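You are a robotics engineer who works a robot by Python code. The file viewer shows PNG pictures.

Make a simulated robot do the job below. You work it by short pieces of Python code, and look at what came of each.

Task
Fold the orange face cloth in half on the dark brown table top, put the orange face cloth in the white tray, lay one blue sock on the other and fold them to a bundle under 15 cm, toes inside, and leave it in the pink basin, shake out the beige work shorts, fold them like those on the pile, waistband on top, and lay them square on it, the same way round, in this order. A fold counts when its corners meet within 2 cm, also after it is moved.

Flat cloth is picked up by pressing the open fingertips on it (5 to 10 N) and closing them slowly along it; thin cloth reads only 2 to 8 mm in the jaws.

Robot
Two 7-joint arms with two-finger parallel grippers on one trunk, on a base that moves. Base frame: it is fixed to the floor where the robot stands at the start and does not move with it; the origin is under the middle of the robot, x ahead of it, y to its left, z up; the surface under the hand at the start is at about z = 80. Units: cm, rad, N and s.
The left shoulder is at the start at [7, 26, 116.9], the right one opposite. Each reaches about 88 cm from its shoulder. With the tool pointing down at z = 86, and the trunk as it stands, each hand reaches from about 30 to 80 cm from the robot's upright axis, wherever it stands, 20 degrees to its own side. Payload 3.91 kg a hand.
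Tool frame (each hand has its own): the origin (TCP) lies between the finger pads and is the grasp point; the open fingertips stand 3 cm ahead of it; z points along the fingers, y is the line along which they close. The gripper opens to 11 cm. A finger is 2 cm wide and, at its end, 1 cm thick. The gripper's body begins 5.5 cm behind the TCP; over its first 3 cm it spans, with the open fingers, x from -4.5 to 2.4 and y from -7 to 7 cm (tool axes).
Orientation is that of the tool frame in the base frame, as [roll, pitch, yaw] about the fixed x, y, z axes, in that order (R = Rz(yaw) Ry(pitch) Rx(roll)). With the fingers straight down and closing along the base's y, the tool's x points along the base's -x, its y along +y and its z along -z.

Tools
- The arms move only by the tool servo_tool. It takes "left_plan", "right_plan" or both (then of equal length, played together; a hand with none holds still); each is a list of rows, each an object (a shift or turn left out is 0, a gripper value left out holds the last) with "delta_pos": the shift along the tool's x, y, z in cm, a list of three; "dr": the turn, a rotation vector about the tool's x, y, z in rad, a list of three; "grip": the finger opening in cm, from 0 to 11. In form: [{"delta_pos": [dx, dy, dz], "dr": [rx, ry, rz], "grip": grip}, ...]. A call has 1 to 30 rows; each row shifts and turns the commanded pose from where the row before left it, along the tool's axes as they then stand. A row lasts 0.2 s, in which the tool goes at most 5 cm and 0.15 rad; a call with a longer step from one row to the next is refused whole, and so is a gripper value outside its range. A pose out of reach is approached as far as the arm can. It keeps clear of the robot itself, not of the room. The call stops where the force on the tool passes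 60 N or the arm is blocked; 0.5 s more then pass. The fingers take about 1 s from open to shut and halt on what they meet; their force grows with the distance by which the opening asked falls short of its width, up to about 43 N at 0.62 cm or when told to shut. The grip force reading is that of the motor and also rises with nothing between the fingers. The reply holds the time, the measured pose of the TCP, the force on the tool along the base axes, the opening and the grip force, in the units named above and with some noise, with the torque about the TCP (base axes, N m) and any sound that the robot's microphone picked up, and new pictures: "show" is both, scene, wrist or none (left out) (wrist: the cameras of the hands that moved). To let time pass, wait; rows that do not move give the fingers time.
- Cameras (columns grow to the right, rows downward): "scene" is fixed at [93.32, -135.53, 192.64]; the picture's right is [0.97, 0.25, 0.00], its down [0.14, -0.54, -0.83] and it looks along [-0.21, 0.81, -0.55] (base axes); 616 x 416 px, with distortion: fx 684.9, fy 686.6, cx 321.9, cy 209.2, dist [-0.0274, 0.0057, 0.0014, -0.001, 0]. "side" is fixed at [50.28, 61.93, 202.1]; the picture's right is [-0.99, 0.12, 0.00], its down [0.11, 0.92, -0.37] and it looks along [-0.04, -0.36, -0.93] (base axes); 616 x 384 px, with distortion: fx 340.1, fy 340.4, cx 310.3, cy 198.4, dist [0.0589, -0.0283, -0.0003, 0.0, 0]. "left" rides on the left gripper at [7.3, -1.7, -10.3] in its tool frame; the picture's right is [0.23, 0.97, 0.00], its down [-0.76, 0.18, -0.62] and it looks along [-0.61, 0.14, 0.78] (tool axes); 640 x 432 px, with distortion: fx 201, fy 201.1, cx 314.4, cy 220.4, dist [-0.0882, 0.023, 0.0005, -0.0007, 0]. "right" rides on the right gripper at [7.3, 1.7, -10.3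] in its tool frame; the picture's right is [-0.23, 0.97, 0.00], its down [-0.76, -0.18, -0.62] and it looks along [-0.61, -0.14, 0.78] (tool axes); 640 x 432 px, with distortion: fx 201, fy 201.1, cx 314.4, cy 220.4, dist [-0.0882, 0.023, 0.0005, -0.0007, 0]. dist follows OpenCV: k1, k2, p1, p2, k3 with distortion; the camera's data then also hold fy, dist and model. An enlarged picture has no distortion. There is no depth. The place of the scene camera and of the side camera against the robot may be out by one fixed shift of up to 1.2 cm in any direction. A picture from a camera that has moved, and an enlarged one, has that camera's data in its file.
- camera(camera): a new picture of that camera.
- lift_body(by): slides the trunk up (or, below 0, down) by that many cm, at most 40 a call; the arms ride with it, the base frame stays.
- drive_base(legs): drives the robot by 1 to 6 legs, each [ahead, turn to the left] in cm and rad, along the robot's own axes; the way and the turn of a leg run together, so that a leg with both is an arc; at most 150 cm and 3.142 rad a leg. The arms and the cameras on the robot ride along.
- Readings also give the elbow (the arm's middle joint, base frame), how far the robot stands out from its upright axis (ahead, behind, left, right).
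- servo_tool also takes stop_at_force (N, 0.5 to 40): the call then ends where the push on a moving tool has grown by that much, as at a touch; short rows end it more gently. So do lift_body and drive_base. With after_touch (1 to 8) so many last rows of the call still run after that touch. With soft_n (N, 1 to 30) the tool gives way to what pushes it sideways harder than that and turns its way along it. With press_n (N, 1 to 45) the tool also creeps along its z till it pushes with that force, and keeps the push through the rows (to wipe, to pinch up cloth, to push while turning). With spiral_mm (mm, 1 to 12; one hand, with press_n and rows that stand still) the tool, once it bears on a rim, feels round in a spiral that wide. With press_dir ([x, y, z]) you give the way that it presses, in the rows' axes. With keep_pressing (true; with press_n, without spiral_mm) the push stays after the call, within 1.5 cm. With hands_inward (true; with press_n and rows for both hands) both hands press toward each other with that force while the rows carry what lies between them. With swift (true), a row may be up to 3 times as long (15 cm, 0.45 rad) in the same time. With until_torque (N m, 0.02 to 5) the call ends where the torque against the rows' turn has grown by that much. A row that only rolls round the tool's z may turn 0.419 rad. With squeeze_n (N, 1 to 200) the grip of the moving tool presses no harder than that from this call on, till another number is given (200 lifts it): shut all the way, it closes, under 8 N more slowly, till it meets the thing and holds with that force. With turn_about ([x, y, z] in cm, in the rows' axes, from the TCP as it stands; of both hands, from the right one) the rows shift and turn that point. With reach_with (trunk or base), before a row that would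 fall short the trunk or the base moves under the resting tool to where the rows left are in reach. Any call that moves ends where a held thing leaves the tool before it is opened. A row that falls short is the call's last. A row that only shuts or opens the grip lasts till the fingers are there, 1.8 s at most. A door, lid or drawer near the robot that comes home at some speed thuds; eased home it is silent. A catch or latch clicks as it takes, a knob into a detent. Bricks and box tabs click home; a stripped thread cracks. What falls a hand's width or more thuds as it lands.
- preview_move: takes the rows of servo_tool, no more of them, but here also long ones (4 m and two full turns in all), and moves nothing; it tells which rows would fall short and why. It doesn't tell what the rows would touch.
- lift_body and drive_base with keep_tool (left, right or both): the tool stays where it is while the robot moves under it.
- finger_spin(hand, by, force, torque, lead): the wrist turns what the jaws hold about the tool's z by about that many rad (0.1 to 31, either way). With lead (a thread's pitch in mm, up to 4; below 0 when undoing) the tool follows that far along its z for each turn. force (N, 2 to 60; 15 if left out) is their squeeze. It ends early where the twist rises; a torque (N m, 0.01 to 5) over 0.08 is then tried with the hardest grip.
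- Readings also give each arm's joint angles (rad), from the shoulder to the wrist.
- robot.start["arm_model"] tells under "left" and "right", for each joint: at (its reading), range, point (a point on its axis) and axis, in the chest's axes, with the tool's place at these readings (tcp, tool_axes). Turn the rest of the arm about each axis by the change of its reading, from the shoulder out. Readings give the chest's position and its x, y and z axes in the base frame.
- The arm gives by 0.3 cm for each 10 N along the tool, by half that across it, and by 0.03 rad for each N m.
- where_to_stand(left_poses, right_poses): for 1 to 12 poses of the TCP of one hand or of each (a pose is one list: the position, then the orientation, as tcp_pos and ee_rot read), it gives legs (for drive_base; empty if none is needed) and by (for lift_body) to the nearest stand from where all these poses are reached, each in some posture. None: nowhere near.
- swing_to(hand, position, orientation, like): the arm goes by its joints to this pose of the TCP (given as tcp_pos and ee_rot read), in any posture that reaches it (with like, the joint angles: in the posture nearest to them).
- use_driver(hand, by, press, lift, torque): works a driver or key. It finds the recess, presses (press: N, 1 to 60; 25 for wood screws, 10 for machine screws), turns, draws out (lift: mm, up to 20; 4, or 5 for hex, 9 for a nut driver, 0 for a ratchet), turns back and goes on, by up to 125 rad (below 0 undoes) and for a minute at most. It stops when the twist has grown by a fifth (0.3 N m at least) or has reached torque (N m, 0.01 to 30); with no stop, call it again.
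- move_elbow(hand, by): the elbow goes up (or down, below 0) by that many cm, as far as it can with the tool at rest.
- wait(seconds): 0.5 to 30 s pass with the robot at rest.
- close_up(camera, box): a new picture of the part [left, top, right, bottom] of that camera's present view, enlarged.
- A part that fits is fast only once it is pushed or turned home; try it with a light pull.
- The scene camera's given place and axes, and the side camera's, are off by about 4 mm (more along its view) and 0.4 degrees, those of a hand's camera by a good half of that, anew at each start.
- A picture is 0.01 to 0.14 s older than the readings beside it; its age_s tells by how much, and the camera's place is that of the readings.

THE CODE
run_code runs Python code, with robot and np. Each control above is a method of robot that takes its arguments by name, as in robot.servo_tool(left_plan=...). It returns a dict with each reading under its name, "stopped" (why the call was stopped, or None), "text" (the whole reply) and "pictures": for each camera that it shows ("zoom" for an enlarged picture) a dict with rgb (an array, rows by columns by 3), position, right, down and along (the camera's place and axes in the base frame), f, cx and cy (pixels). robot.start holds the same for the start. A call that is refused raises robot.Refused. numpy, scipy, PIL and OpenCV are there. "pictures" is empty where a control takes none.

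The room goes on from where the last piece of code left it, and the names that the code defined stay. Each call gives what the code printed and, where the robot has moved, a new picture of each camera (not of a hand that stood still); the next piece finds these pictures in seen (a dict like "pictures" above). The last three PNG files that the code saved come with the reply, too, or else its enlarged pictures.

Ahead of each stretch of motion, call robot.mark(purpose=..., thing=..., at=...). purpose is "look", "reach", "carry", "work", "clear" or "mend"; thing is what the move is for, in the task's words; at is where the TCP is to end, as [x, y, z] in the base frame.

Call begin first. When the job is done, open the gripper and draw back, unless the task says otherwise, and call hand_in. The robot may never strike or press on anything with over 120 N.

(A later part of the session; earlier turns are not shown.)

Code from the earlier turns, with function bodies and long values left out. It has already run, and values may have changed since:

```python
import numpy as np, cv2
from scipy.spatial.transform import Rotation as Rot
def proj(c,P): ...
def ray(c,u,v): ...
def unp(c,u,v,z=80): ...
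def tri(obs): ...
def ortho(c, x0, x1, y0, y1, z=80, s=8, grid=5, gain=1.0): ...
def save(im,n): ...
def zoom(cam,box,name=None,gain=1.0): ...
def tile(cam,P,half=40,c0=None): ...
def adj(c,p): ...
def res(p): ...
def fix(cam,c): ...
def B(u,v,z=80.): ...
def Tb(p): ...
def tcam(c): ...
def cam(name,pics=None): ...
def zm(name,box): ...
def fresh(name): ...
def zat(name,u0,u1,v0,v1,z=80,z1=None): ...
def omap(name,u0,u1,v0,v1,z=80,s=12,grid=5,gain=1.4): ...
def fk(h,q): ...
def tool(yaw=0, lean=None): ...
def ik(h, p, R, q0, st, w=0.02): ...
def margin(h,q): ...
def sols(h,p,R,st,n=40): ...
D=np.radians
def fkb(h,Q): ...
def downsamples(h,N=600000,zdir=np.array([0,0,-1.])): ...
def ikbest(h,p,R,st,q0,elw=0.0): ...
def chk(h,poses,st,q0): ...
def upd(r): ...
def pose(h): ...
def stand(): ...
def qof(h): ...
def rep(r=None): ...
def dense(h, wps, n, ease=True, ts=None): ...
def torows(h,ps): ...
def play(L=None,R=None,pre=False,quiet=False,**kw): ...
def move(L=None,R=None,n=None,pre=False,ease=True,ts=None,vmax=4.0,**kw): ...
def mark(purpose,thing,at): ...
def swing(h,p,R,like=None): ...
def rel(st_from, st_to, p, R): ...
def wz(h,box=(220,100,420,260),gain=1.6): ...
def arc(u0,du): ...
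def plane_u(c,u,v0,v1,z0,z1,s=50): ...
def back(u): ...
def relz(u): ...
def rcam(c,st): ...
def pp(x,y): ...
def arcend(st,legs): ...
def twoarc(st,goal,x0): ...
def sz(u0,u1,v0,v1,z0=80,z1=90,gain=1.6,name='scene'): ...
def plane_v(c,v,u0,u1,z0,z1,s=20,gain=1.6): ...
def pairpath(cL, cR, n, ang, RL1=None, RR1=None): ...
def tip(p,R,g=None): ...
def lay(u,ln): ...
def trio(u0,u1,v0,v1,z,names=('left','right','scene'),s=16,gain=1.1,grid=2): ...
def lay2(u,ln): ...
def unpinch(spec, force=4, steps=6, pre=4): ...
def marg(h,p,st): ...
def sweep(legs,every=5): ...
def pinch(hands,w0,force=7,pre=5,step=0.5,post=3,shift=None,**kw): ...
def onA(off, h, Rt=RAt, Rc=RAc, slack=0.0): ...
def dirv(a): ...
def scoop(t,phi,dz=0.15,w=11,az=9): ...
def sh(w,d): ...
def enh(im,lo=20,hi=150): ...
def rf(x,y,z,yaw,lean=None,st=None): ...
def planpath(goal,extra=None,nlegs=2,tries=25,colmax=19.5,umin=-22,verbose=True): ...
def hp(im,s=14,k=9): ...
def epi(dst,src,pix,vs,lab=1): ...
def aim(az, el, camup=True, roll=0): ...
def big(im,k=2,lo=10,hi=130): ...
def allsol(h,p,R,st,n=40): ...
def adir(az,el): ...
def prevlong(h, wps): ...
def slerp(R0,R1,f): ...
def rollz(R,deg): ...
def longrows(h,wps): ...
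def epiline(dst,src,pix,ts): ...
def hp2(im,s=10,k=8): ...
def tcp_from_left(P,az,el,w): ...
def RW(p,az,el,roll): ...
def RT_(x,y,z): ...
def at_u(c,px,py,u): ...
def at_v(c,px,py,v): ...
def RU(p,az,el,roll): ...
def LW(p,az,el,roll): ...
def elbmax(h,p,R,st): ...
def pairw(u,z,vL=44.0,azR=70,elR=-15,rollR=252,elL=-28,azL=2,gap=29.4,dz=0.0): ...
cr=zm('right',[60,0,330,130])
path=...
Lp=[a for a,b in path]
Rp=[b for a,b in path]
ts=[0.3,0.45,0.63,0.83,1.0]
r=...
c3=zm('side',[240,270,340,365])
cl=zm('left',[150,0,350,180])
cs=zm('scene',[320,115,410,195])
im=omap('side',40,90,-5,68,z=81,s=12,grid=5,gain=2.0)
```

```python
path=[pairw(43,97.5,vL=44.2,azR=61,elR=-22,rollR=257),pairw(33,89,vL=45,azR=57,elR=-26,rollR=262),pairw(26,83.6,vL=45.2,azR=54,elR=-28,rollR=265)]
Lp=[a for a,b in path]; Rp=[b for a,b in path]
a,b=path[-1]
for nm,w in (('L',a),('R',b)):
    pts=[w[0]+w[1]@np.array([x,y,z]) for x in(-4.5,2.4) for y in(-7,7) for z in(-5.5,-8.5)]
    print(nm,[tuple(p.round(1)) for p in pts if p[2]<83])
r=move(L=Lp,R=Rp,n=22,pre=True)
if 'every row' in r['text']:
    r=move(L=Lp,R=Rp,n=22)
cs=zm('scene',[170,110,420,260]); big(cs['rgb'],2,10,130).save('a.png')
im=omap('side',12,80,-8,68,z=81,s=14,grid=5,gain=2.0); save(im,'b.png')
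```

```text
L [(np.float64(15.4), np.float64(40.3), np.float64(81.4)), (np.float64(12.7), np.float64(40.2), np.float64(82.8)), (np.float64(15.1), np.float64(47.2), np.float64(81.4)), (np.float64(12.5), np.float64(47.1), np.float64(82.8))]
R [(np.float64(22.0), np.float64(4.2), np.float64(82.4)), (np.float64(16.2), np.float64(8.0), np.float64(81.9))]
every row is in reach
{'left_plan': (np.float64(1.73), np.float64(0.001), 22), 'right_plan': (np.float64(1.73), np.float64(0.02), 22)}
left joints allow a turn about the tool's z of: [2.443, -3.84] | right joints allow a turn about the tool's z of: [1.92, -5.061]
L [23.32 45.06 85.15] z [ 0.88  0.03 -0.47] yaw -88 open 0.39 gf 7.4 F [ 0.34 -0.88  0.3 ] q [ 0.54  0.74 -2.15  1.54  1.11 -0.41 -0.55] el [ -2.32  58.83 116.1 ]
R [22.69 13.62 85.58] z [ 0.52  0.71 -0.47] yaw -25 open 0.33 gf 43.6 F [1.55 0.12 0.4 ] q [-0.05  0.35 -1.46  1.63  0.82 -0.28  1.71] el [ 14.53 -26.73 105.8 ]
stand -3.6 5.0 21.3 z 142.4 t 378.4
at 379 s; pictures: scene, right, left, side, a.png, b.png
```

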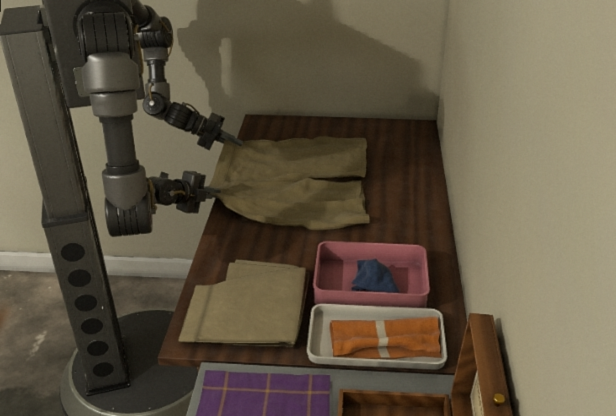

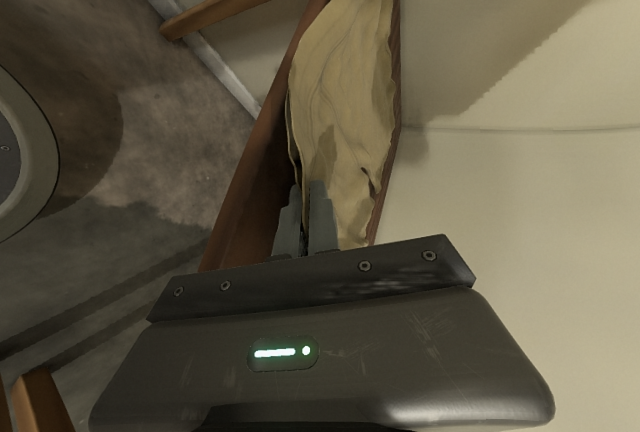

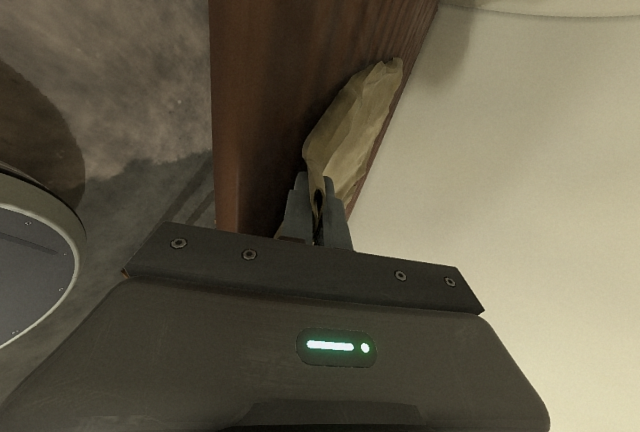

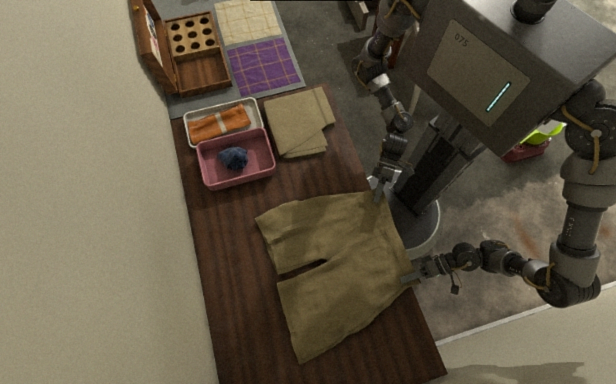

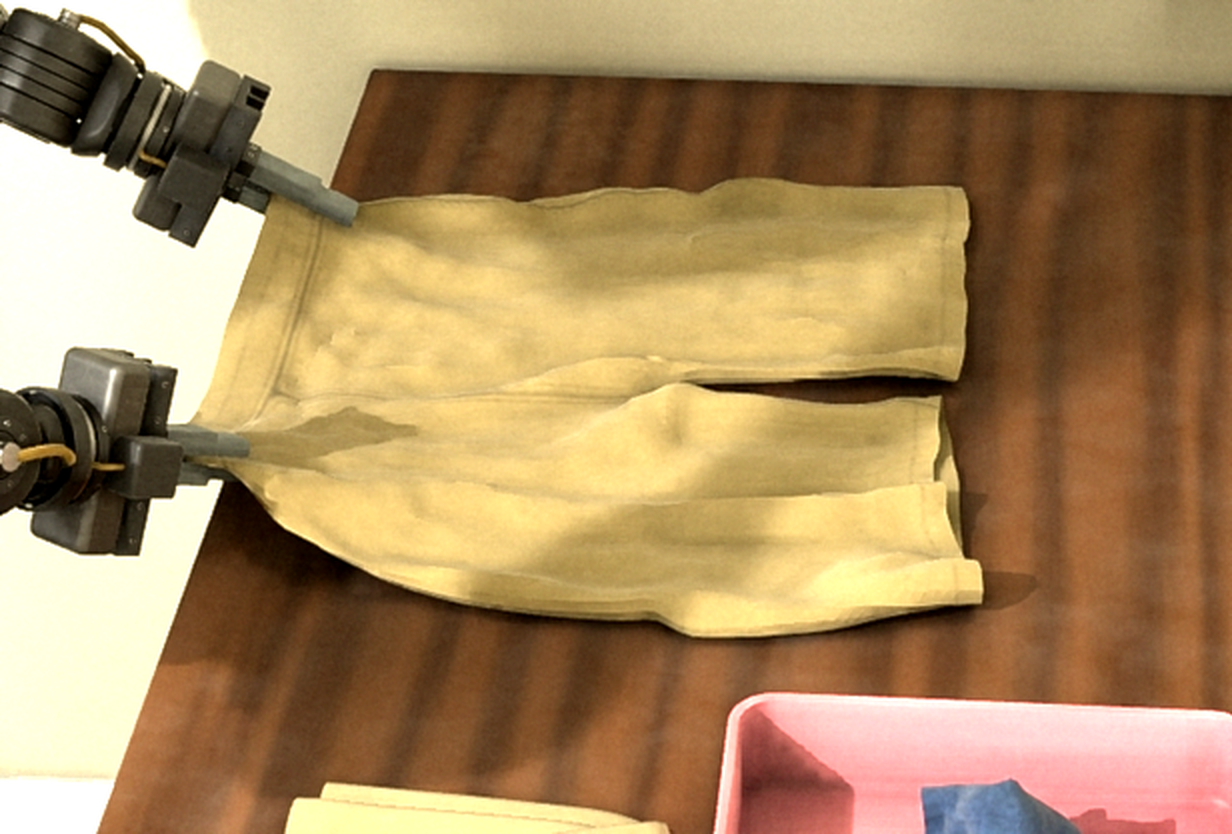

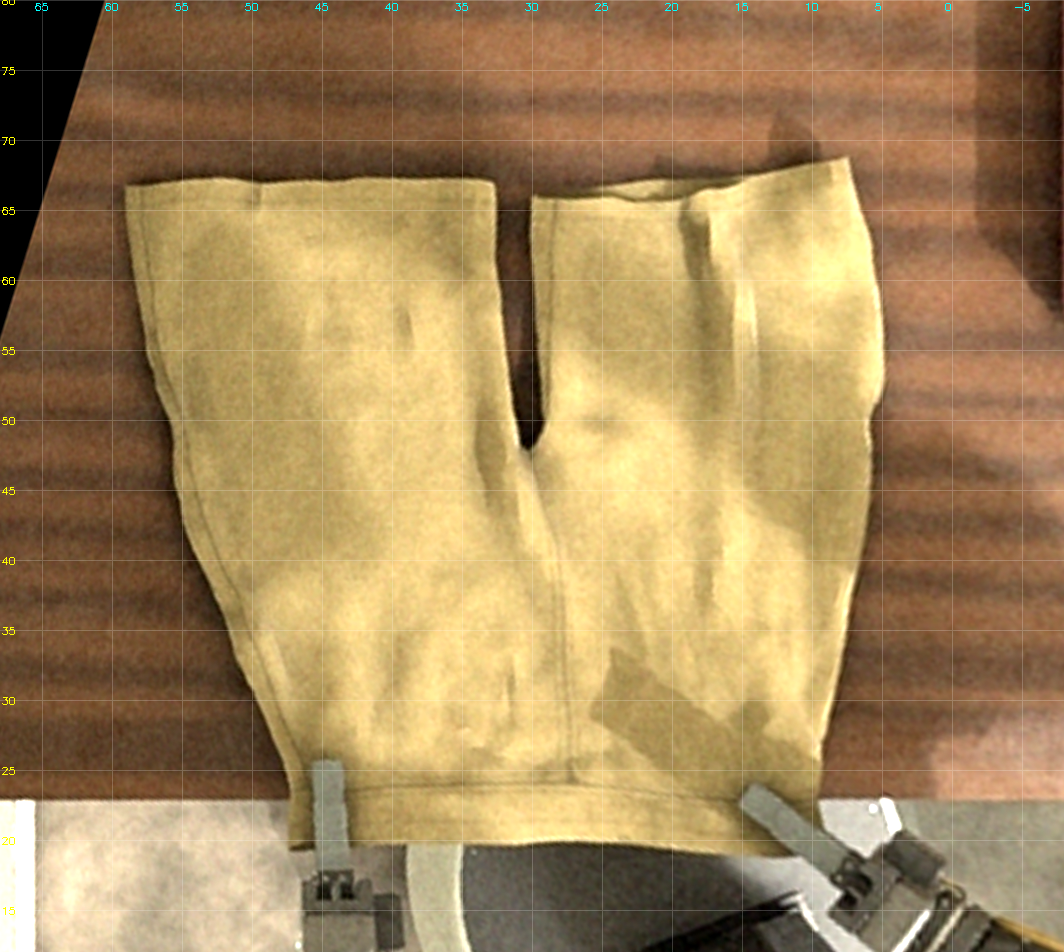

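```python
AMx=robot.start['arm_model']
def rodr(ax,th):
    K=np.array([[0,-ax[2],ax[1]],[ax[2],0,-ax[0]],[-ax[1],ax[0],0]])
    return np.eye(3)+np.sin(th)[:,None,None]*K+(1-np.cos(th))[:,None,None]*(K@K)
def bfk(h,Q):
    m=AMx[h]; N=len(Q); Rm=np.tile(np.eye(3),(N,1,1)); t=np.zeros((N,3)); P=[];A=[]
    for j in range(7):
        ax=np.array(m['axis'][j]); ax=ax/np.linalg.norm(ax); pt=np.array(m['point'][j])
        P.append(Rm@pt+t); A.append(Rm@ax)
        Rj=rodr(ax,Q[:,j]-m['at'][j]); tj=pt-Rj@pt
        t=np.einsum('nij,nj->ni',Rm,tj)+t; Rm=Rm@Rj
    return Rm@np.array(m['tcp'])+t, Rm@np.array(m['tool_axes']).T, np.stack(P,1), np.stack(A,1)
def bik(h,Pt,Rt,Q0,it=60):
    rg=np.array(AMx[h]['range']); Q=Q0.copy(); mid=rg.mean(1)
    for k in range(it):
        p,Rr,P,A=bfk(h,Q)
        e=np.hstack([(Pt-p)/20,Rot.from_matrix(Rt@Rr.transpose(0,2,1)).as_rotvec()])
        J=np.concatenate([np.cross(A,p[:,None]-P)/20,A],2).transpose(0,2,1)
        Jp=J.transpose(0,2,1)@np.linalg.inv(J@J.transpose(0,2,1)+2e-3*np.eye(6))
        dq=np.einsum('nij,nj->ni',Jp,e)
        if k<it-8:
            g=0.25*(np.exp(-(Q-rg[:,0])/0.2)-np.exp(-(rg[:,1]-Q)/0.2))
            dq+=np.einsum('nij,nj->ni',np.eye(7)-Jp@J,g)
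        dq*=np.minimum(1,0.35/(np.abs(dq).max(1,keepdims=True)+1e-9))
        Q=np.clip(Q+dq,rg[:,0],rg[:,1])
    p,Rr,P,A=bfk(h,Q)
    err=np.linalg.norm(Pt-p,axis=1)+20*np.linalg.norm(Rot.from_matrix(Rt@Rr.transpose(0,2,1)).as_rotvec(),axis=1)
    mg=np.minimum(Q-rg[:,0],rg[:,1]-Q); mg[:,3]=np.minimum(mg[:,3],Q[:,3]-0.35)
    return Q,err,mg.min(1),P,p,Rr
def tochest(S,p,R):
    c,s=np.cos(S[:,2]),np.sin(S[:,2]); Z=np.zeros((len(S),3,3)); Z[:,0,0]=c;Z[:,0,1]=s;Z[:,1,0]=-s;Z[:,1,1]=c;Z[:,2,2]=1
    return np.einsum('nij,nj->ni',Z,np.asarray(p)-S[:,[0,1,3]]), Z@R, Z
def bodyclear(P,p,Rr):
    pts=[P[:,3]*(1-a)+P[:,4]*a for a in (0,0.33,0.66,1)]+[P[:,5],p-9*Rr[:,:,2],p-10.3*Rr[:,:,2]+6*Rr[:,:,0],p]
    rad=[6.5,5.5,5.5,6,5,6.5,3.5,2]; d=np.full(len(p),99.)
    for q_,r_ in zip(pts,rad):
        for lo,hi in (((-8,-19,-18),(13.3,19,15)),((-17,-10.5,-130),(-6,10.5,0))):
            d=np.minimum(d,np.linalg.norm(np.maximum(0,np.maximum(np.array(lo)-q_,q_-np.array(hi))),axis=1)-r_)
    return d
S=np.array([stand()]); 
for h in ('left','right'):
    p_,R_=pose(h); pc,Rc,Z=tochest(S,p_,R_); a=bfk(h,np.array([qof(h)])); print(pc,a[0],np.abs(Rc-a[1]).max().round(3),bodyclear(a[2],a[0],a[1]))
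def foldpose(f,leanR=0.0):
    th=np.pi*f; e=2/1.35
    cx=-np.sign(np.cos(th))*abs(np.cos(th))**e; sy=abs(np.sin(th))**e
    Rl=rollz(aim(0,-25,True),90-180*f); tl=np.array([21.8,28.8+16.2*cx,80.8+15*sy])
    Rr=tool(D(YAWR),(0.25+0.25*np.sin(th),0.25*np.sin(th)-0.15*f)); tr=np.array([63+0*f,32+25*cx,80.5+25*sy])
    return (tl-3*Rl[:,2],Rl),(tr-3*Rr[:,2],Rr)
YAWR=180
import itertools,time
grid=np.array([(u,v,D(h_),z) for u in (-10,-3.6,3,9) for v in (-2,5,12,19,26) for h_ in (21,35,48,60) for z in (112,122,132)])
fs=np.linspace(0,1,9); t0=time.time()
def feas(h,poses,grid,seeds):
    out=[]
    for (p_,R_),sd in zip(poses,seeds):
        pc,Rc,Z=tochest(grid,p_,R_); best=np.full(len(grid),-1.)
        for q0 in sd:
            Q,err,mg,P,p,Rr=bik(h,pc,Rc,np.tile(np.array(q0,float),(len(grid),1)),45)
            cl_=bodyclear(P,p,Rr)
            best=np.maximum(best,np.where((err<0.1)&(cl_>2),mg,-1))
        out.append(best)
    return np.array(out).T
FL=feas('left',[foldpose(f)[0] for f in fs],grid,[[[0.5,0.6,-1.8,1.8,0.7,-0.5,-2.6+3*f],[1.2,0.5,-1.9,2.0,-0.3,-0.8,-1.8+3*f]] for f in fs])
FR=feas('right',[foldpose(f)[1] for f in fs],grid,[[[1.6,0.2,-1.7,1.2,-1,0.1,0.5]] for f in fs])
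print(time.time()-t0)
M=np.minimum(FL,FR)
for i in np.argsort(-(M>0.12).sum(1))[:25]:
    print(grid[i,[0,1,3]],round(np.degrees(grid[i,2])),''.join('#' if m>0.12 else '.' for m in FL[i]),''.join('#' if m>0.12 else '.' for m in FR[i]))
```

```text
[[ 39.64  27.56 -57.23]] [[ 39.49  27.51 -57.27]] 0.002 [25.88]
[[ 27.66  -1.51 -56.8 ]] [[ 27.68  -1.62 -56.79]] 0.002 [8.08]
2.0853183269500732
[-10.   5. 132.] 60 ...###### #######..
[-10.   5. 122.] 60 ...###### #######..
[ -3.6  -2.  122. ] 60 ...###### #######..
[-10.  -2. 122.] 60 ...###### ######...
[-10.   5. 112.] 60 ....##### ....###..
[-10.   5. 122.] 48 ..##.#### ######...
[-10.  -2. 112.] 60 ..####### #..###...
[-10.  -2. 132.] 60 ...###### ######...
[-10.  12. 122.] 48 ....##### #######..
[-10.  26. 132.] 60 .....#### ####.###.
[-10.  19. 132.] 60 .....#### ########.
[-10.  12. 132.] 60 ....##### #######..
[ -3.6  19.  122. ] 60 ......### ###...###
[ -3.6   5.  132. ] 60 ....##### #######..
[ -3.6  -2.  132. ] 60 ...###### ######...
[-10.  12. 132.] 35 ..###.### ######...
[ -3.6  26.  132. ] 60 ......### ####.####
[ -3.6  19.  132. ] 60 .....#### ###..###.
[  3.  26. 132.] 60 ......### ##....###
[  3.  26. 132.] 48 ......### ##...####
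[  3.  19. 132.] 60 ......### ##...####
[  9.  -2. 132.] 60 ....##### #######..
[  3.  12. 132.] 60 .....#### ##..####.
[  9.  19. 132.] 60 ......### ##....###
[  9.  26. 132.] 60 ......### ##....###
at 379 s; pictures: none, as the robot has not moved
```

```python
def foldpose(f,YAWR=180,elL=-25):
    th=np.pi*f; e=2/1.35
    cx=-np.sign(np.cos(th))*abs(np.cos(th))**e; sy=abs(np.sin(th))**e
    Rl=rollz(aim(0,elL,True),-90-180*f); tl=np.array([21.8,28.8+16.2*cx,80.8+15*sy])
    Rr=tool(D(YAWR),(0.2+0.3*np.sin(th),0.25*np.sin(th)-0.1*f)); tr=np.array([63+0*f,32+25*cx,80.5+25*sy])
    return (tl-3*Rl[:,2],Rl),(tr-3*Rr[:,2],Rr)
grid=np.array([(u,v,D(h_),z) for u in (-10,-3.6,3,9) for v in (-2,5,12,19,26) for h_ in (21,35,48,60,72) for z in (122,132,142)])
FL=feas('left',[foldpose(f)[0] for f in fs],grid,[[[0.5,0.6,-1.8,1.8,0.7,-0.5,-0.6+3*f],[1.2,0.5,-1.9,2.0,-0.3,-0.8,0.5+2.4*f],[0,0.3,-1.2,1.9,0.7,-0.2,-0.8+3*f]] for f in fs])
FR=feas('right',[foldpose(f)[1] for f in fs],grid,[[[1.6,0.2,-1.7,1.2,-1,0.1,0.5],[1.6,0.2,-1.7,1.2,-1,0.1,1.5]] for f in fs])
FR0=feas('right',[foldpose(f,0)[1] for f in fs],grid,[[[1.6,0.2,-1.7,1.2,-1,0.1,-2.3],[1.6,0.2,-1.7,1.2,-1,0.1,-1.5]] for f in fs])
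M=np.minimum(FL,FR); sh_=lambda a:''.join('#' if m>0.12 else ('+' if m>=0 else '.') for m in a)
for i in np.argsort(-(M>0.12).sum(1))[:22]:
    print(grid[i,[0,1,3]],round(np.degrees(grid[i,2])),sh_(FL[i]),sh_(FR[i]),sh_(FR0[i]))
print()
for i in range(len(grid)):
    if abs(grid[i,0]+3.6)<.1 and grid[i,1]==5 and abs(grid[i,2]-D(21))<.01 or (M[i,-1]>0.12): print(grid[i,[0,1,3]],round(np.degrees(grid[i,2])),sh_(FL[i]),sh_(FR[i]),sh_(FR0[i]))
```

```text
[-10.  12. 132.] 48 ######### #######.. ...++++..
[-10.  12. 132.] 72 ######### ####+###. ....++++.
[-10.  12. 142.] 60 ######### #######.. ....+++..
[-10.  12. 132.] 60 ######### #######.. ....+++..
[-10.  12. 142.] 72 ######### #######.. .....++..
[  9.   5. 142.] 60 ######### #######.. ++#####..
[  9.  -2. 142.] 60 ######### #######.. #######..
[  9.  -2. 132.] 60 ######### #######.. #######..
[  9.  -2. 142.] 72 ######### #######.. +######..
[  3.  -2. 132.] 60 ######### #######.. +######..
[  3.  -2. 142.] 72 ######### #######.. ++#####..
[  3.   5. 132.] 60 ######### #######.. .+#####..
[ -3.6  -2.  132. ] 60 ######### #######.. ..####+..
[ -3.6  -2.  122. ] 60 ######### #######.. .+####+..
[ -3.6  -2.  132. ] 72 ######### #######.. ..#####..
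[ -3.6  -2.  142. ] 72 ######### #######.. ..+####..
[  3.  -2. 142.] 60 ######### #######.. ++#####..
[  3.   5. 142.] 72 ######### #######.. ..+####+.
[  3.   5. 142.] 60 ######### #######.. ..#####..
[-10.   5. 132.] 60 ######### #######.. ...+##+..
[ -3.6   5.  142. ] 60 ######### #######.. ...####..
[ -3.6   5.  142. ] 72 ######### #######.. ...####..

[-10.  19. 122.] 72 ......### #####.### ....+.+++
[-10.  26. 122.] 60 .......## ####.+### .....++++
[-10.  26. 122.] 72 .......## ######+## .....+++.
[-10.  26. 132.] 72 ....##### ######### .......++
[ -3.6   5.  122. ] 21 .......+# #####.... .++##....
[ -3.6   5.  132. ] 21 ..#+++### #####.... ..+++....
[ -3.6   5.  142. ] 21 ..####### #####.... ..+++....
[ -3.6  12.  122. ] 72 .....#### ##+..+### ..+..+##+
[ -3.6  19.  122. ] 60 ......### ###.+#### ....+###+
[ -3.6  19.  122. ] 72 ......### ###+..+## ...+..+#+
[ -3.6  19.  132. ] 72 ...###### ###+.+### ...+.+##+
[ -3.6  26.  122. ] 48 .......## ##++##### ...+####+
[ -3.6  26.  122. ] 60 .......## ###+.+### ...+.+##+
[ -3.6  26.  132. ] 60 .....#### ####.#### .....###+
[ -3.6  26.  122. ] 72 .......## ###++.+## ....+.+##
[ -3.6  26.  132. ] 72 .....#### ###+++### ....++##+
[ -3.6  26.  142. ] 72 .....#### ######### .....++#+
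[  3.  12. 122.] 72 ......### #+...+### .....+###
[  3.  12. 132.] 72 ..####### ##+..+### ..+..+###
[  3.  19. 122.] 60 .......## #+...#### .....####
[  3.  19. 132.] 60 ....##### ##+.+#### ..+.+####
[  3.  19. 122.] 72 .......## #+....+## ......+##
[  3.  19. 132.] 72 ....##### ##+..+### .....+###
[  3.  19. 142.] 72 ...###### ###++#### ...++####
[  3.  26. 122.] 48 .......## ##..+#### ....+####
[  3.  26. 132.] 48 ......### ###.+#### ....+###+
[  3.  26. 122.] 60 .......## ##....### ......###
[  3.  26. 132.] 60 ......### ##+..+### .....+###
[  3.  26. 142.] 60 ......### ###++#### ....+####
[  3.  26. 122.] 72 .......## ##....+## ......+##
[  3.  26. 132.] 72 .....#### ##+...### ......###
[  3.  26. 142.] 72 .....#### ###++#### ....+####
[  9.   5. 122.] 72 ##....### +...+#### +...+####
[  9.  12. 122.] 60 .......## +....#### +....####
[  9.  12. 122.] 72 ......+## +....+### .....+###
[  9.  12. 132.] 72 ..##+#### ##...+### .....+###
[  9.  19. 122.] 48 .......+# #....#### .....####
[  9.  19. 122.] 60 .......+# +.....### ......###
[  9.  19. 132.] 60 .....+### ##...+### .....+###
[  9.  19. 122.] 72 .......## #.....### ......###
[  9.  19. 132.] 72 ....+#### #+....### ......###
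[  9.  19. 142.] 72 ...###### ##...+### .....+###
[  9.  26. 122.] 35 .......+# #+..+#### ....+####
[  9.  26. 122.] 48 .......+# #.....### ......###
[  9.  26. 132.] 48 ......### ##...+### .....+###
[  9.  26. 122.] 60 .......+# #.....### ......###
[  9.  26. 132.] 60 ......### ##....### ......###
[  9.  26. 142.] 60 ......### ###..+### .....+###
[  9.  26. 122.] 72 .......## #+.....## .......##
[  9.  26. 132.] 72 ......### #+....+## ......+##
[  9.  26. 142.] 72 .....#### ##....### ......###
at 379 s; pictures: none, as the robot has not moved
```

```python
grid=np.array([(u,v,D(h_),z) for u in (-9,-5,-1,3,7) for v in (8,11,14,17,20,23) for h_ in (55,63,71,79,87) for z in (132,137,142)])
FL=feas('left',[foldpose(f)[0] for f in fs],grid,[[[0.5,0.6,-1.8,1.8,0.7,-0.5,-0.6+3*f],[1.2,0.5,-1.9,2.0,-0.3,-0.8,0.5+2.4*f],[0,0.3,-1.2,1.9,0.7,-0.2,-0.8+3*f]] for f in fs])
FR=feas('right',[foldpose(f)[1] for f in fs],grid,[[[1.6,0.2,-1.7,1.2,-1,0.1,0.5],[1.6,0.2,-1.7,1.2,-1,0.1,1.5]] for f in fs])
M=np.minimum(FL,FR)
for i in np.argsort(-(M.min(1)+0.05*M.mean(1)))[:20]:
    print(grid[i,[0,1,3]],round(np.degrees(grid[i,2])),FL[i].round(2),FR[i].round(2))
```

```text
[ -1.   8. 137.] 87 [0.51 0.54 0.56 0.56 0.56 0.57 0.56 0.5  0.44] [0.6  0.53 0.27 0.15 0.14 0.04 0.32 0.48 0.02]
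[ -9.  11. 132.] 87 [0.3  0.33 0.33 0.32 0.32 0.34 0.36 0.34 0.3 ] [0.17 0.24 0.31 0.33 0.34 0.19 0.28 0.46 0.01]
[  3.   8. 142.] 87 [0.56 0.6  0.65 0.65 0.64 0.67 0.63 0.54 0.46] [ 0.65  0.57  0.29  0.13  0.02  0.16  0.38  0.54 -0.05]
[ -5.   8. 142.] 87 [0.35 0.4  0.44 0.46 0.46 0.46 0.42 0.32 0.19] [ 0.63  0.59  0.43  0.36  0.38  0.39  0.52  0.46 -1.  ]
[ -1.   8. 142.] 87 [0.46 0.5  0.54 0.56 0.57 0.57 0.53 0.44 0.34] [ 0.64  0.6   0.39  0.24  0.26  0.27  0.45  0.57 -1.  ]
[ -5.   8. 142.] 79 [0.37 0.42 0.48 0.52 0.54 0.55 0.54 0.46 0.37] [ 0.66  0.62  0.49  0.39  0.29  0.35  0.48  0.16 -1.  ]
[ -1.   8. 142.] 79 [0.47 0.52 0.58 0.63 0.65 0.66 0.64 0.57 0.49] [ 0.66  0.63  0.38  0.27  0.17  0.26  0.43  0.41 -1.  ]
[ -9.  11. 142.] 79 [0.23 0.29 0.36 0.4  0.43 0.44 0.43 0.36 0.26] [ 0.65  0.61  0.54  0.48  0.46  0.45  0.55  0.15 -1.  ]
[ -9.  11. 137.] 79 [0.3  0.33 0.37 0.4  0.42 0.45 0.46 0.42 0.37] [ 0.61  0.52  0.5   0.41  0.23  0.25  0.43  0.43 -1.  ]
[  3.   8. 142.] 79 [0.57 0.62 0.69 0.61 0.58 0.67 0.74 0.67 0.6 ] [ 0.67  0.54  0.28  0.16  0.08  0.2   0.37  0.51 -1.  ]
[ -5.   8. 137.] 87 [0.4  0.43 0.45 0.46 0.46 0.47 0.46 0.39 0.33] [ 0.6   0.5   0.38  0.28  0.28  0.16  0.38  0.52 -1.  ]
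[ -1.   8. 142.] 71 [0.49 0.54 0.62 0.65 0.61 0.68 0.75 0.69 0.63] [ 0.69  0.64  0.41  0.31  0.22  0.29  0.43 -0.01 -1.  ]
[ -5.   8. 137.] 79 [0.42 0.46 0.49 0.52 0.54 0.56 0.57 0.53 0.47] [ 0.63  0.57  0.39  0.3   0.06  0.2   0.38  0.43 -1.  ]
[ -9.   8. 137.] 87 [0.29 0.32 0.35 0.35 0.35 0.36 0.35 0.28 0.19] [ 0.6   0.41  0.41  0.41  0.36  0.27  0.44  0.45 -1.  ]
[ -1.   8. 137.] 71 [0.54 0.58 0.63 0.49 0.45 0.53 0.72 0.75 0.71] [ 0.68  0.5   0.29  0.13  0.13  0.22  0.35  0.32 -1.  ]
[ -1.  11. 142.] 87 [-1.    0.49  0.54  0.56  0.57  0.57  0.54  0.46  0.38] [ 0.63  0.6   0.37  0.22  0.21  0.3   0.46  0.58 -0.03]
[ -9.   8. 137.] 79 [0.32 0.35 0.39 0.42 0.44 0.46 0.46 0.42 0.35] [ 0.62  0.56  0.51  0.4   0.18  0.27  0.43  0.15 -1.  ]
[ -9.  11. 137.] 87 [0.27 0.32 0.34 0.35 0.35 0.36 0.35 0.3  0.23] [ 0.59  0.16  0.38  0.39  0.4   0.32  0.45  0.56 -1.  ]
[ -5.   8. 137.] 71 [0.44 0.48 0.53 0.58 0.55 0.62 0.68 0.65 0.61] [ 0.68  0.62  0.41  0.22  0.18  0.26  0.39  0.03 -1.  ]
[ -9.  11. 137.] 71 [0.31 0.35 0.41 0.46 0.49 0.53 0.56 0.54 0.5 ] [ 0.66  0.62  0.52  0.34  0.21  0.3   0.43  0.05 -1.  ]
at 379 s; pictures: none, as the robot has not moved
```

```python
pR,RR=pose('right'); pL,RL=pose('left')
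def upn(R): return R[:,1]*np.sign(R[2,1])
RL1=rollz(aim(2,-22,False),90); RR1=rollz(aim(54,-22,True),268)
tL=np.array([23.8,45.2,81.9]); tR=np.array([21.6,15.9,81.3])
L0=tL-3*RL1[:,2]; R0=tR-3*RR1[:,2]
for nm,p_,R_ in (('L',L0,RL1),('R',R0+np.array([0,0,0]),RR1)):
    pts=[p_+R_@np.array([x,y,z]) for x in(-4.5,2.4) for y in(-7,7) for z in(-5.5,-8.5)]
    print(nm,[tuple(p.round(1)) for p in pts if p[2]<81.5])
Lp=[(L0,RL1,None)]; Rp=[(R0,RR1,None)]
r=move(L=Lp,R=Rp,n=7,pre=True)
if 'every row' in r['text']:
    r=move(L=Lp,R=Rp,n=7)
    Lp=[(L0+1.3*upn(RL1),RL1,3.2),(L0+1.3*upn(RL1)+np.array([-4,0,-0.2]),RL1,3.2),(L0+1.3*upn(RL1)+np.array([-10,0,0]),RL1,3.2)]
    Rp=[(R0+0.8*upn(RR1),RR1,3.2),(R0+0.8*upn(RR1)+np.array([-3.5,-1.5,-0.2]),RR1,3.2),(R0+0.8*upn(RR1)+np.array([-7.5,-3.5,0.3]),RR1,3.2)]
    r=move(L=Lp,R=Rp,n=15,ts=[0.35,0.7,1],pre=True)
    if 'every row' in r['text']:
        mark('clear','beige work shorts (laid flat)',Lp[-1][0])
        r=move(L=Lp,R=Rp,n=15,ts=[0.35,0.7,1])
cs=zm('scene',[170,110,420,260]); big(cs['rgb'],2,10,130).save('a.png')
im=omap('side',12,80,-8,68,z=81,s=14,grid=5,gain=2.0); save(im,'b.png')
```

```text
L [(np.float64(13.5), np.float64(40.3), np.float64(78.6)), (np.float64(10.7), np.float64(40.2), np.float64(79.7)), (np.float64(13.2), np.float64(47.2), np.float64(78.6)), (np.float64(10.4), np.float64(47.1), np.float64(79.7))]
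R [(np.float64(19.3), np.float64(4.7), np.float64(78.1)), (np.float64(17.7), np.float64(2.4), np.float64(79.3)), (np.float64(13.7), np.float64(8.6), np.float64(77.9)), (np.float64(12.0), np.float64(6.4), np.float64(79.0))]
every row is in reach
{'left_plan': (np.float64(0.63), np.float64(0.022), 7), 'right_plan': (np.float64(0.83), np.float64(0.024), 7)}
left joints allow a turn about the tool's z of: [2.618, -3.84] | right joints allow a turn about the tool's z of: [1.92, -5.236]
L [21.06 45.07 82.95] z [ 0.93  0.03 -0.38] yaw -88 open 0.39 gf 7.5 F [ 0.32 -0.47  0.8 ] q [ 0.38  0.69 -2.05  1.34  1.21 -0.26 -0.52] el [ -5.12  55.79 113.2 ]
R [19.89 13.62 82.47] z [ 0.54  0.75 -0.38] yaw -31 open 0.33 gf 42.5 F [1.33 0.06 0.5 ] q [-0.11  0.28 -1.46  1.4   0.84 -0.02  1.84] el [ 11.49 -25.04 105.5 ]
stand -3.6 5.0 21.3 z 142.5 t 381.3
every row is in reach
{'left_plan': (np.float64(1.64), np.float64(0.001), 15), 'right_plan': (np.float64(1.2), np.float64(0.001), 15)}
left joints allow a turn about the tool's z of: [2.443, -3.84] | right joints allow a turn about the tool's z of: [1.92, -5.061]
L [11.49 45.12 84.21] z [ 0.93  0.03 -0.37] yaw -88 open 3.19 gf 0.1 F [-0.11 -0.59  0.8 ] q [ 0.09  0.81 -1.81  1.45  1.24 -0.05 -0.68] el [-14.13  56.06 114.2 ]
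R [12.69 10.47 83.41] z [ 0.55  0.75 -0.38] yaw -31 open 3.15 gf 0.0 F [0.53 0.1  0.5 ] q [-0.24  0.29 -1.53  1.42  0.97  0.05  1.77] el [  7.16 -26.98 106.3 ]
stand -3.6 5.0 21.3 z 142.4 t 385.3
at 385 s; pictures: scene, right, left, side, a.png, b.png
```

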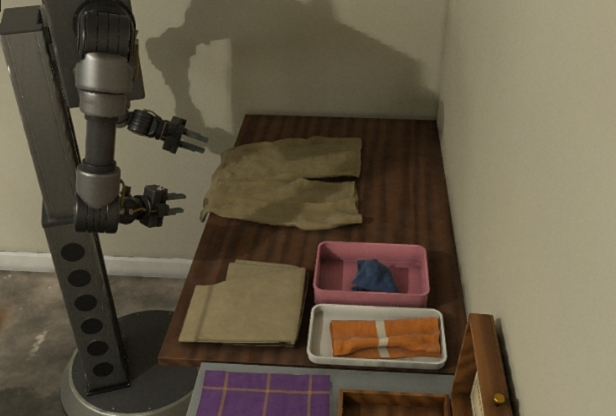

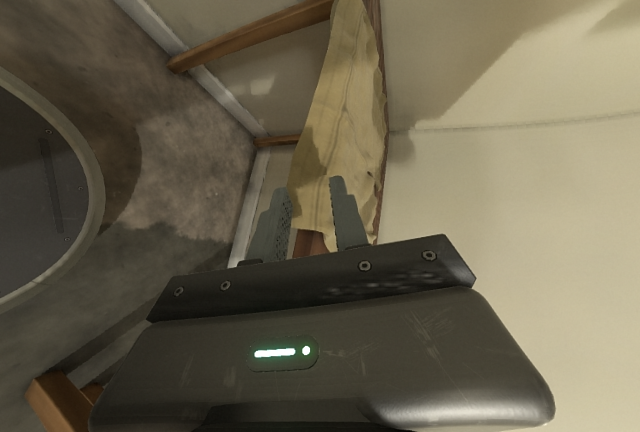

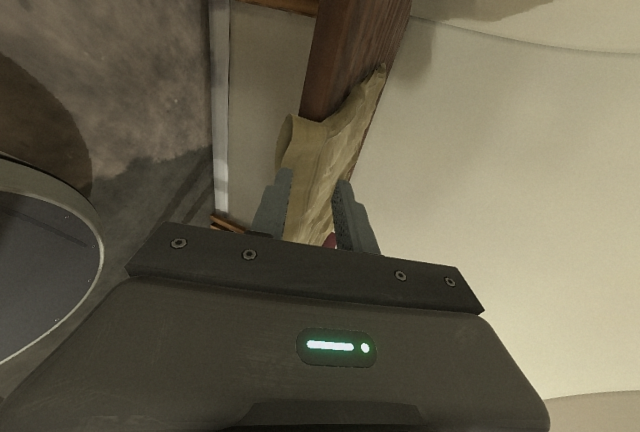

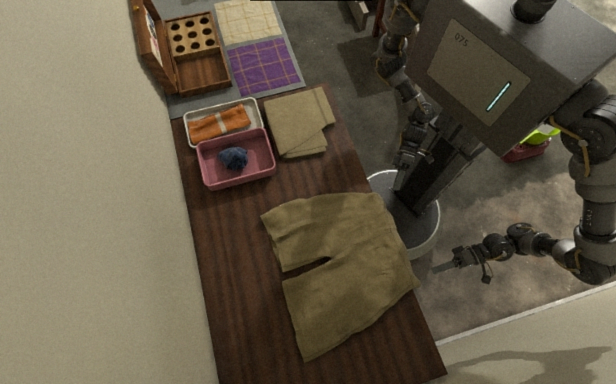

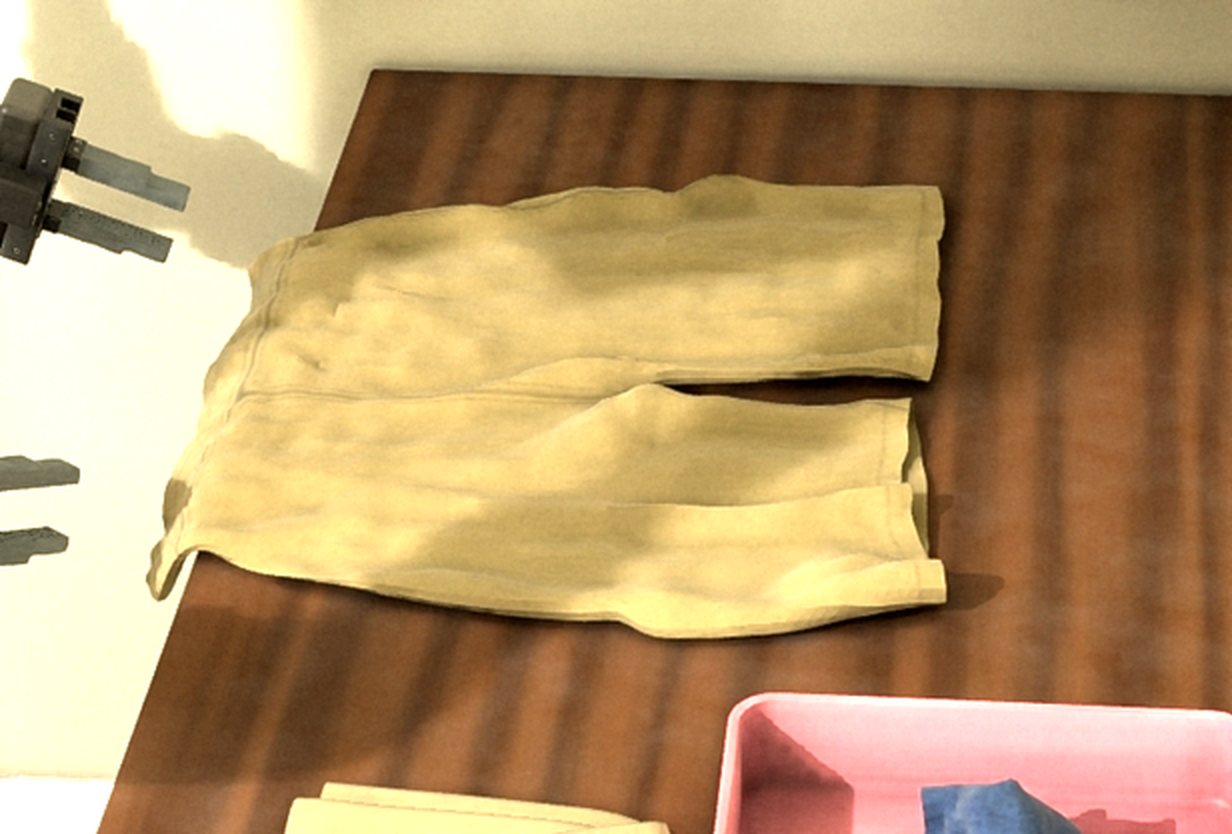

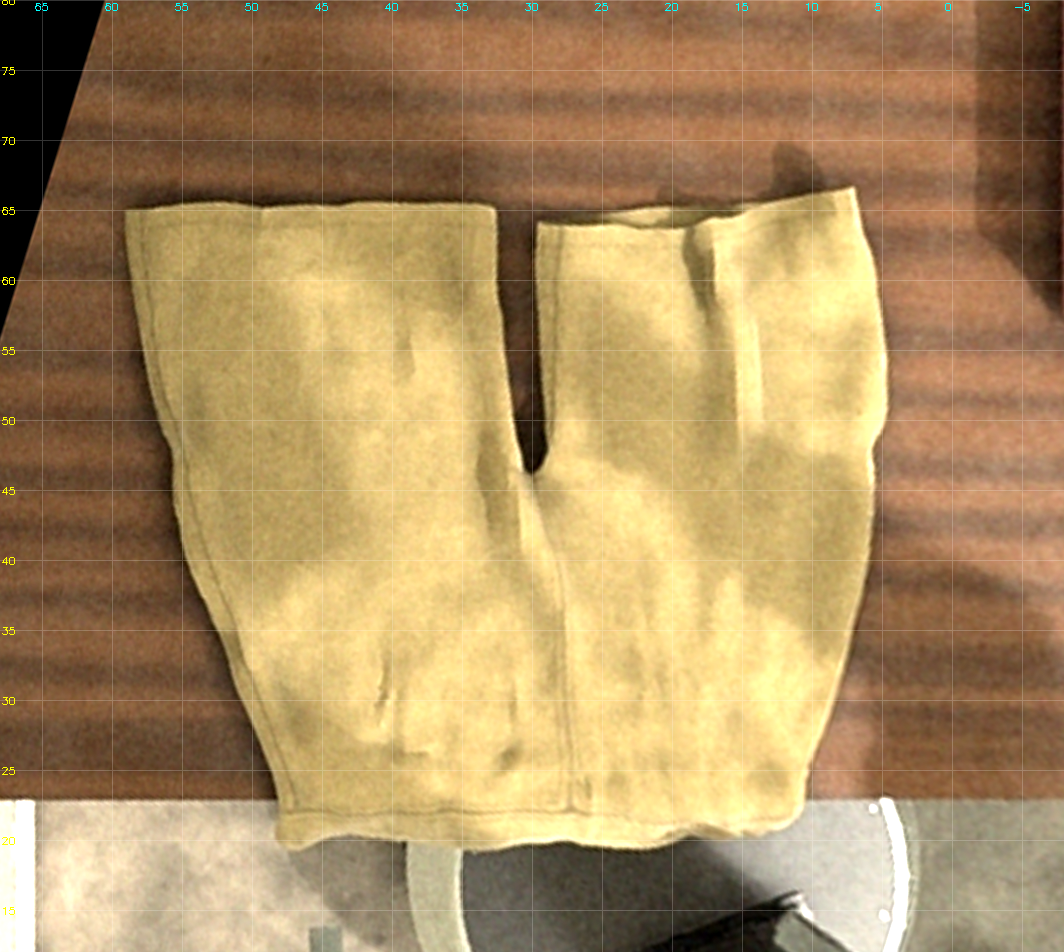

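```python
cr=zm('right',[240,120,400,260]); big(cr['rgb'],2,10,150).save('a.png')
cs=zm('scene',[180,185,250,240]); big(cs['rgb'],2,10,130).save('b.png')
cs2=zm('scene',[315,180,385,240]); big(cs2['rgb'],2,10,130).save('c.png')
```

```text
at 385 s; pictures: a.png, b.png, c.png
```

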